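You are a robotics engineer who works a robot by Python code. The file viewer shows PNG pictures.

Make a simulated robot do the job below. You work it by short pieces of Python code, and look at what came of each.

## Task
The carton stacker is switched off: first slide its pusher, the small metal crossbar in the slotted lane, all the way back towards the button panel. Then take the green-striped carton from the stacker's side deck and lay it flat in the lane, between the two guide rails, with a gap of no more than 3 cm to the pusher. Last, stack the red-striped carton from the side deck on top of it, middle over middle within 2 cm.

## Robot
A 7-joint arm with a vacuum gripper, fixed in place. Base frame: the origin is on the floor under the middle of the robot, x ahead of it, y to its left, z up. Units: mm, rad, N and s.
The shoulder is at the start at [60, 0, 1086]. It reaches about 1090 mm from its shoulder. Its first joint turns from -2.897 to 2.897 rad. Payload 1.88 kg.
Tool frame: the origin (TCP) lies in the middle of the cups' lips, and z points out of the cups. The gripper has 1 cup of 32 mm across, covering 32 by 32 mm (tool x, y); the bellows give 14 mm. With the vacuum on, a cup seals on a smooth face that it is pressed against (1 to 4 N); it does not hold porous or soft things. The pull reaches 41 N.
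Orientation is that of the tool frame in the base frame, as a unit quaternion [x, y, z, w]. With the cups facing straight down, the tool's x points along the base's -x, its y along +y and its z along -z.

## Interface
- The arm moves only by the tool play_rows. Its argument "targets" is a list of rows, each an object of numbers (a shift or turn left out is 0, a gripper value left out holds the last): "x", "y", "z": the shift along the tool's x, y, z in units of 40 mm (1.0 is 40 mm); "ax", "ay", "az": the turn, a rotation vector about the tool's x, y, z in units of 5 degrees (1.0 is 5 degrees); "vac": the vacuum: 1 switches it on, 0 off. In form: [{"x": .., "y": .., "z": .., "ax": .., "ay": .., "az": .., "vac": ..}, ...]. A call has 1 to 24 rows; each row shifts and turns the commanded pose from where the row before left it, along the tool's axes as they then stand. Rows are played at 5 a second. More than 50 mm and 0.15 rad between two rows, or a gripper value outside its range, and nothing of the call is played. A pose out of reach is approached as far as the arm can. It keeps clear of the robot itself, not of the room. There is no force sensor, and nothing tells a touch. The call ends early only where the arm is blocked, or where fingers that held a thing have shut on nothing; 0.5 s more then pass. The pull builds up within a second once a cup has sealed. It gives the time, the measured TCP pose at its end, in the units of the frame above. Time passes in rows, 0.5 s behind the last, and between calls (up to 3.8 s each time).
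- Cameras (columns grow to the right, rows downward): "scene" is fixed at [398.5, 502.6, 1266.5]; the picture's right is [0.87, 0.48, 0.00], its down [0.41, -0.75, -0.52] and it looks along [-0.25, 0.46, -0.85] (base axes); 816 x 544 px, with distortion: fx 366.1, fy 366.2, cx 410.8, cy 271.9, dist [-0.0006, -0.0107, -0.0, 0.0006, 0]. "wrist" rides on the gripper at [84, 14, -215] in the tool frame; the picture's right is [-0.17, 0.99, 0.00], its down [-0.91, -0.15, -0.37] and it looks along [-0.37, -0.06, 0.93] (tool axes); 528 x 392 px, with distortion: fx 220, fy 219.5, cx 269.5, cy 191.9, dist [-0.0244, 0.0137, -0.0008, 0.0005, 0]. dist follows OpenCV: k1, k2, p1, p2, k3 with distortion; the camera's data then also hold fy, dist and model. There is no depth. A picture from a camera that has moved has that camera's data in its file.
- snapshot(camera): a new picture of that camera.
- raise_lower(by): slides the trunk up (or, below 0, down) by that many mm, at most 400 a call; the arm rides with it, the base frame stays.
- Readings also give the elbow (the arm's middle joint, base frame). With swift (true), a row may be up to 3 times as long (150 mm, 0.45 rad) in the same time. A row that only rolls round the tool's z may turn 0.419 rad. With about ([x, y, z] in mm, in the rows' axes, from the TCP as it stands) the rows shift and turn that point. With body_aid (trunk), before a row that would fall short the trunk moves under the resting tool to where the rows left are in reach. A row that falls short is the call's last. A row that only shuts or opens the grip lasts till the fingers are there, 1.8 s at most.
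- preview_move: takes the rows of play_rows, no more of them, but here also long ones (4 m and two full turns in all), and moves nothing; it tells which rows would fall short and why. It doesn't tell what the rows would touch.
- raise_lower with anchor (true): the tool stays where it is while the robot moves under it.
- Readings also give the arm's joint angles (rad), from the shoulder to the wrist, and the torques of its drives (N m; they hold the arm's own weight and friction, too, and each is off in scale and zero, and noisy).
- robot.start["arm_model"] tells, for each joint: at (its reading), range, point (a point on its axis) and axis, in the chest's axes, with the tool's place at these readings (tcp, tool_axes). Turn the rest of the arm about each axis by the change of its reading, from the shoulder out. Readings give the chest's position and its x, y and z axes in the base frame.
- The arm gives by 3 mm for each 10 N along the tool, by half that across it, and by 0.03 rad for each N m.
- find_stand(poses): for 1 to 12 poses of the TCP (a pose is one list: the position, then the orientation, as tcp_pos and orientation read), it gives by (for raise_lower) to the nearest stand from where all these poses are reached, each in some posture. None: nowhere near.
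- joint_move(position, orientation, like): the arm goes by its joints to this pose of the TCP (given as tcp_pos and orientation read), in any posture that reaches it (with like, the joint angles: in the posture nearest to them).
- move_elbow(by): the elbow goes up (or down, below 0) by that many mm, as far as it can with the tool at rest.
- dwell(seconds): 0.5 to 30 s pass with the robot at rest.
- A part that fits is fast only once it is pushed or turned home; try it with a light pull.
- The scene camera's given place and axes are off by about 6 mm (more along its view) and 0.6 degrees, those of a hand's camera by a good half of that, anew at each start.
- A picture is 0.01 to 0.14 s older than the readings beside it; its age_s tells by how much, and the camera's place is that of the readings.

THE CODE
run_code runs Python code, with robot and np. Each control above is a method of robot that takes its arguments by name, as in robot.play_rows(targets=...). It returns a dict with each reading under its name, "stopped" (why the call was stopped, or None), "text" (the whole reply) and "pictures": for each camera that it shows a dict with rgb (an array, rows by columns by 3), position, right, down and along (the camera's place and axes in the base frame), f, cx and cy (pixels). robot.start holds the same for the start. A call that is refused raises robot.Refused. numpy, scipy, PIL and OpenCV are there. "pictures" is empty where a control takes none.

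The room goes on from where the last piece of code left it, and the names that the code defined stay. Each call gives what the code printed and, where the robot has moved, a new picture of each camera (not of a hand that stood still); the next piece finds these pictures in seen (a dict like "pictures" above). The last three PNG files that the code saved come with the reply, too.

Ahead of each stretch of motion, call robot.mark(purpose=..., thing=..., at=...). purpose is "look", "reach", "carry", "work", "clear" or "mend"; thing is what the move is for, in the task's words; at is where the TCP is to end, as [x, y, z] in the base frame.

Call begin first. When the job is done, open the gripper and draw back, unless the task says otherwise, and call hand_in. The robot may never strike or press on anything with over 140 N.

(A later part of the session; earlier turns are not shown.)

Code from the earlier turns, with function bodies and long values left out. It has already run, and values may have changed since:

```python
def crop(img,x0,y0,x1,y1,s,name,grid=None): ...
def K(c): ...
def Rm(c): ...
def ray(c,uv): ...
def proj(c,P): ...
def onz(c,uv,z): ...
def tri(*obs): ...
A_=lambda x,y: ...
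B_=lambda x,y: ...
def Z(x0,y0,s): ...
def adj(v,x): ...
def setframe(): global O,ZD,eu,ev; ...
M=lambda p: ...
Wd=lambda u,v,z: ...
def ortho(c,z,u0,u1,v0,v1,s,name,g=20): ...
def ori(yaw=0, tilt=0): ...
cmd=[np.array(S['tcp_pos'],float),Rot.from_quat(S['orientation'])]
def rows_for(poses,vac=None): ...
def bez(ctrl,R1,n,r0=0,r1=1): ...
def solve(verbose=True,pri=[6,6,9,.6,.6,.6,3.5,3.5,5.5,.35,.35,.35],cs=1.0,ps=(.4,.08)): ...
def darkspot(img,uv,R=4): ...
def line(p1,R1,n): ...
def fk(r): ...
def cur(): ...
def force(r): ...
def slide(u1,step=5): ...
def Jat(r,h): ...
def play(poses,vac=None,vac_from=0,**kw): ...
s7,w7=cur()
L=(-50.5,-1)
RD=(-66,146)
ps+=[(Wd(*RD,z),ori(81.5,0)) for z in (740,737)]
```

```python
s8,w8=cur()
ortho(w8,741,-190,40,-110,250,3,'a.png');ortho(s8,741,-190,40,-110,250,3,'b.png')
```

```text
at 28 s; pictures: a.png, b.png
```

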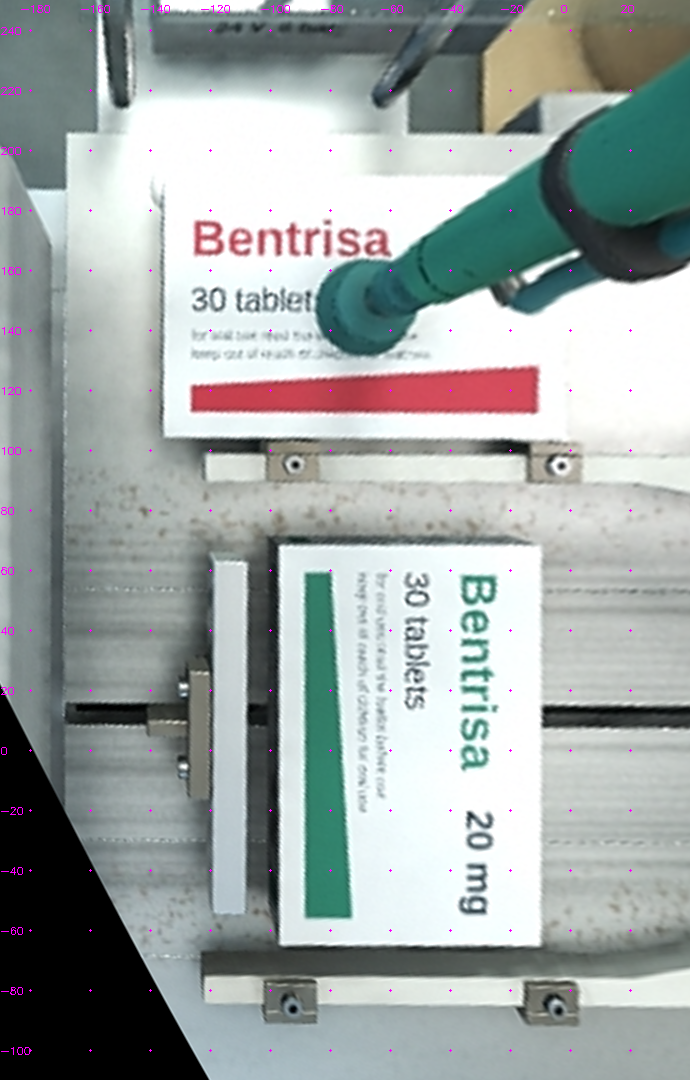

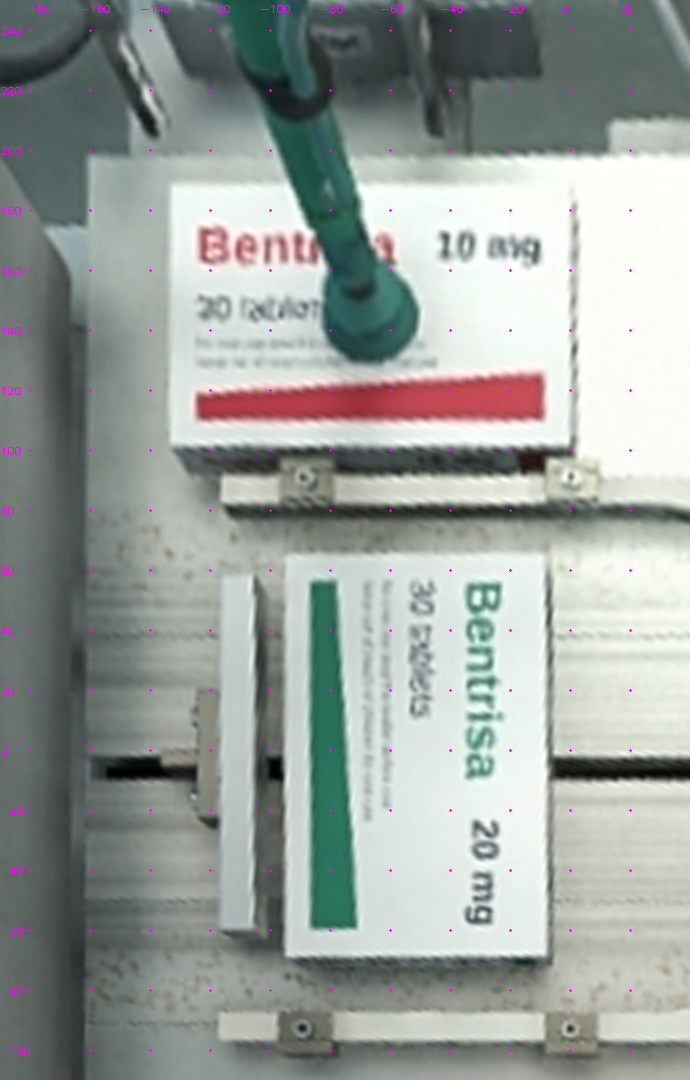

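```python
L2=(-51,-1)
robot.mark(purpose='carry',thing='red-striped carton',at=[float(t) for t in Wd(*L2,759.7)])
ps=bez([Wd(*RD,790),Wd(RD[0],RD[1]-10,815),Wd(-55,40,810),Wd(*L2,810),Wd(*L2,795),Wd(*L2,765)],ori(-8.5,0),21,.17,.93)
ps+=[(Wd(*L2,z),ori(-8.5,0)) for z in (762,759.7)]
print(max(np.degrees((ps[i][1].inv()*ps[i+1][1]).magnitude()) for i in range(len(ps)-1)));print([M(p).round().tolist() for p,_ in ps])
r=play(ps,vac=1)
```

```text
7.748964247353089
[[-66.0, 146.0, 741.0], [-66.0, 146.0, 746.0], [-66.0, 145.0, 754.0], [-66.0, 144.0, 762.0], [-66.0, 141.0, 772.0], [-65.0, 134.0, 782.0], [-64.0, 125.0, 790.0], [-63.0, 114.0, 796.0], [-62.0, 101.0, 801.0], [-60.0, 87.0, 804.0], [-59.0, 73.0, 805.0], [-57.0, 59.0, 806.0], [-56.0, 46.0, 806.0], [-55.0, 33.0, 804.0], [-53.0, 21.0, 802.0], [-52.0, 10.0, 797.0], [-51.0, 3.0, 790.0], [-51.0, -0.0, 782.0], [-51.0, -1.0, 774.0], [-51.0, -1.0, 769.0], [-51.0, -1.0, 765.0], [-51.0, -1.0, 762.0], [-51.0, -1.0, 760.0]]
cmd [-51.   -1.  759.7] meas [-5.180e+01 -2.000e-01  7.589e+02] rot err [ 0.33 -0.14  0.12] stopped None
clock: 33.0
tcp_pos: [209.2, 552.8, 758.9]
orientation: [0.073, 0.997, 0.003, 0.001]
joint angles: [-1.304, 0.503, 0.539, 1.372, -0.218, 0.84, 1.229]
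joint torques: [-0.53, 0.08, 4.15, 4.41, 0.03, 0.17, -0.01]
elbow: [136.5, 276.3, 1322.1]
joints allow a turn about the tool's z of: [1.745, -4.189]
trunk travel left (down, up): [-529.0, 61.0]
chest position: [-0.6, -0.0, 1085.5]
chest axes: [[1.0, 0.0, 0.0006], [0.0, 1.0, -0.0004], [-0.0006, 0.0004, 1.0]]
at 33 s; pictures: scene, wrist
```

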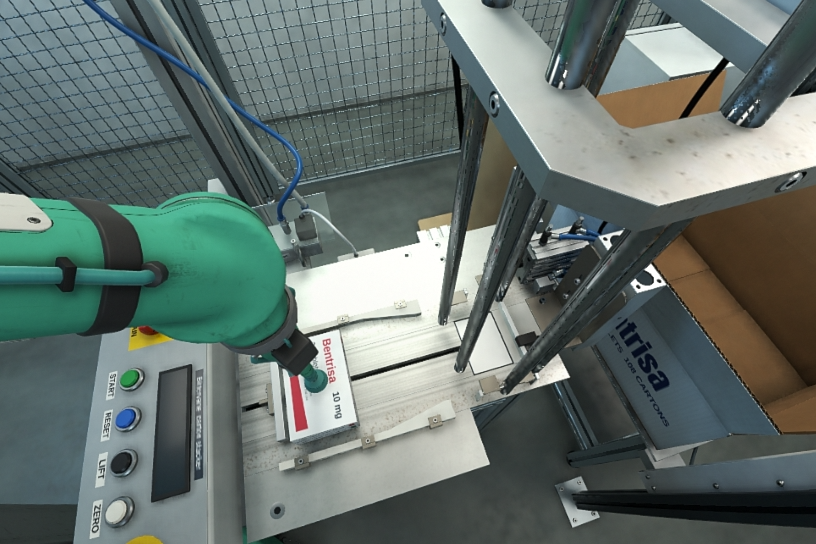

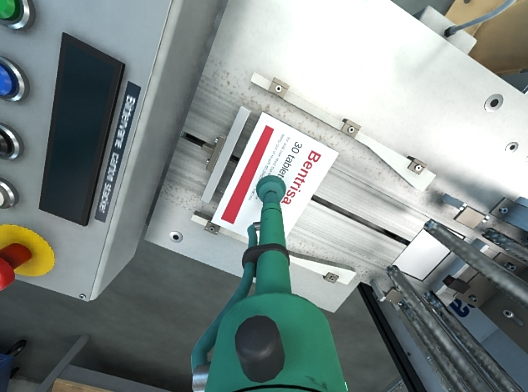

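```python
s9,w9=cur()
ortho(s9,760.5,-160,40,-110,110,4,'a.png');crop(s9['rgb'],260,380,380,470,8,'b.png',10)
```

```text
at 33 s; pictures: a.png, b.png
```

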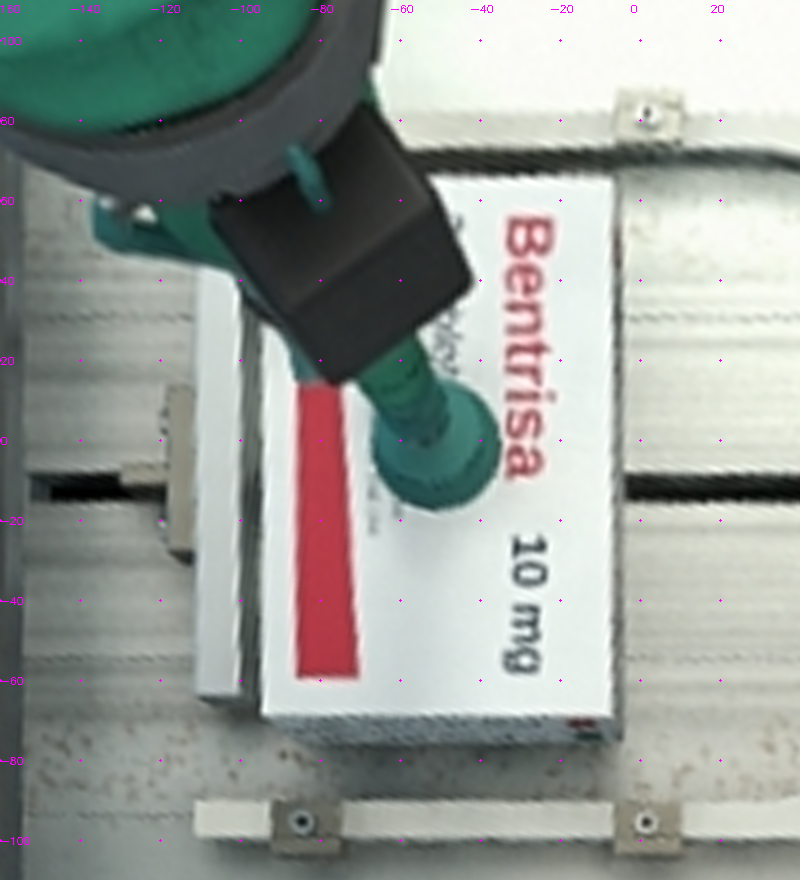

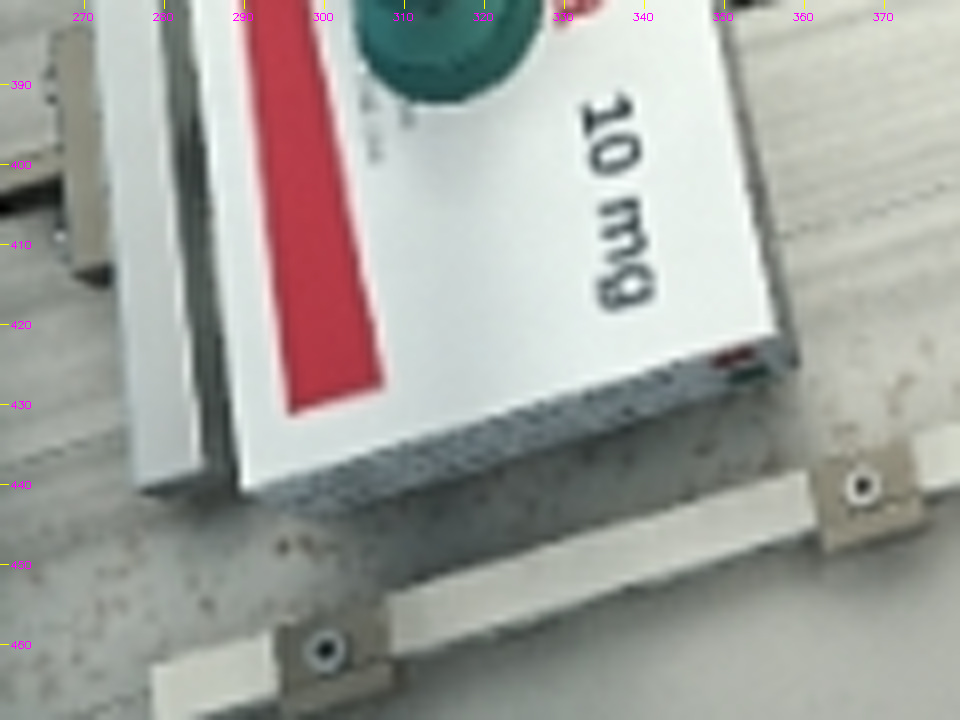

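```python
E=Wd(-110,-10,900)
robot.mark(purpose='clear',thing='red-striped carton',at=[float(t) for t in E])
ps=[(cmd[0],cmd[1])]*4+bez([Wd(*L2,850),E],ori(-8.5,0),9)
r=play(ps,vac=0)
```

```text
cmd [-110.  -10.  900.] meas [-110.   -10.9  900.6] rot err [ 0.46 -0.03  0.24] stopped None
clock: 36.4
tcp_pos: [175.7, 504.0, 900.6]
orientation: [0.072, 0.997, 0.004, 0.0]
joint angles: [-1.346, 0.183, 0.478, 1.578, -0.281, 1.045, 1.211]
joint torques: [-1.09, -18.2, -14.68, -8.8, -0.03, 0.25, -0.05]
elbow: [103.7, 186.8, 1414.2]
joints allow a turn about the tool's z of: [1.745, -4.189]
trunk travel left (down, up): [-529.0, 61.0]
chest position: [-0.0, 0.5, 1086.0]
chest axes: [[1.0, 0.0, 0.0003], [0.0, 1.0, -0.0012], [-0.0003, 0.0012, 1.0]]
at 36 s; pictures: scene, wrist
```

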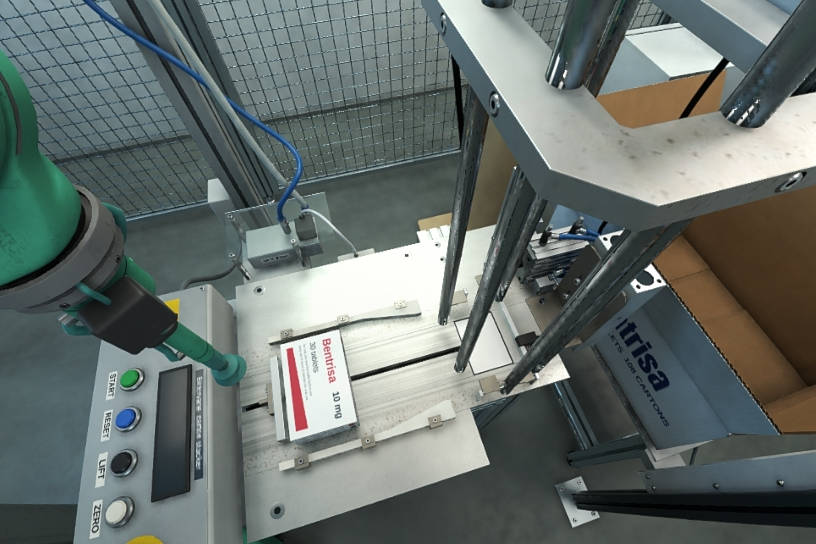

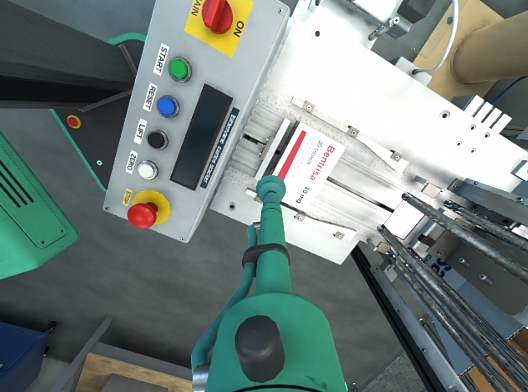

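```python
sa,wa=cur()
ortho(sa,761,-180,40,-110,110,3.5,'a.png');ortho(sa,738,-180,40,-110,110,3.5,'b.png');ortho(wa,738,-180,40,-110,110,3.5,'c.png')
```

```text
at 36 s; pictures: a.png, b.png, c.png
```

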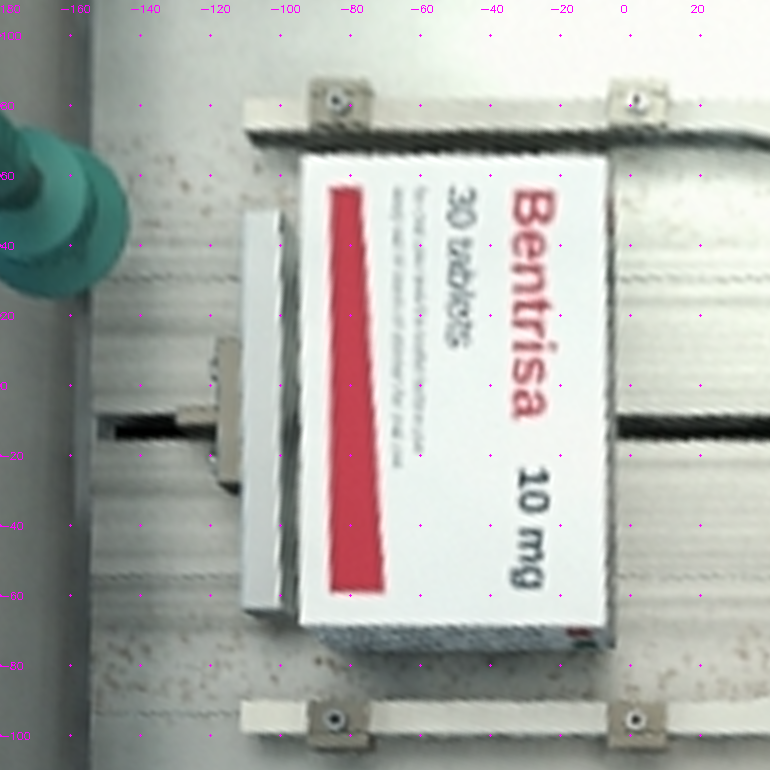

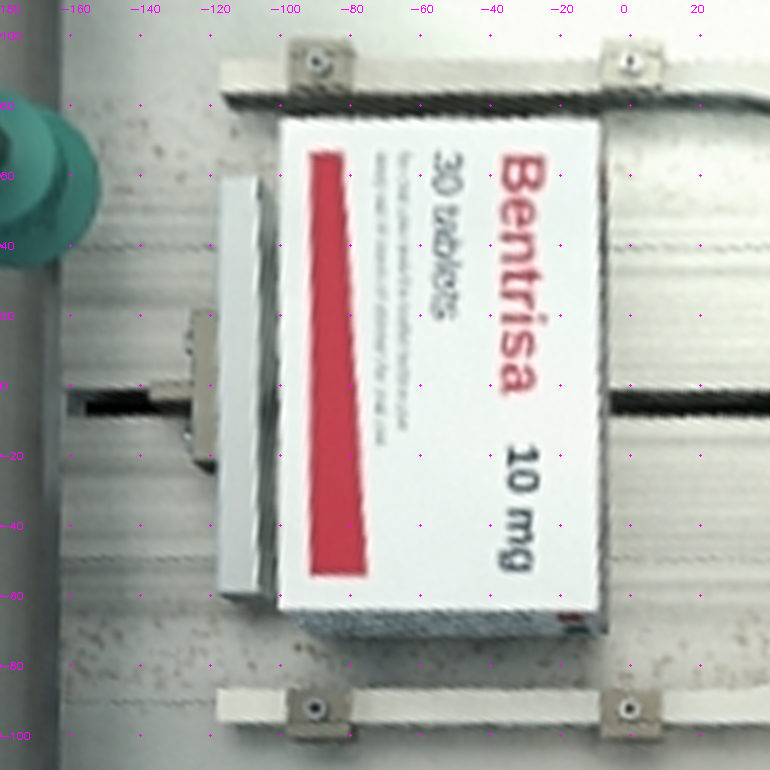

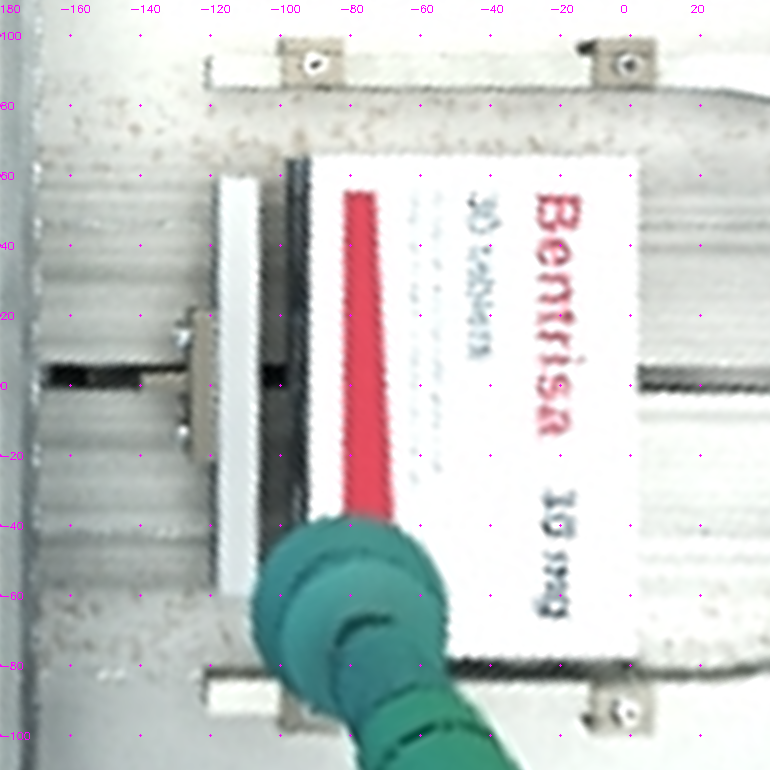

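Request:
hand_in()

```text
Handed in.
```

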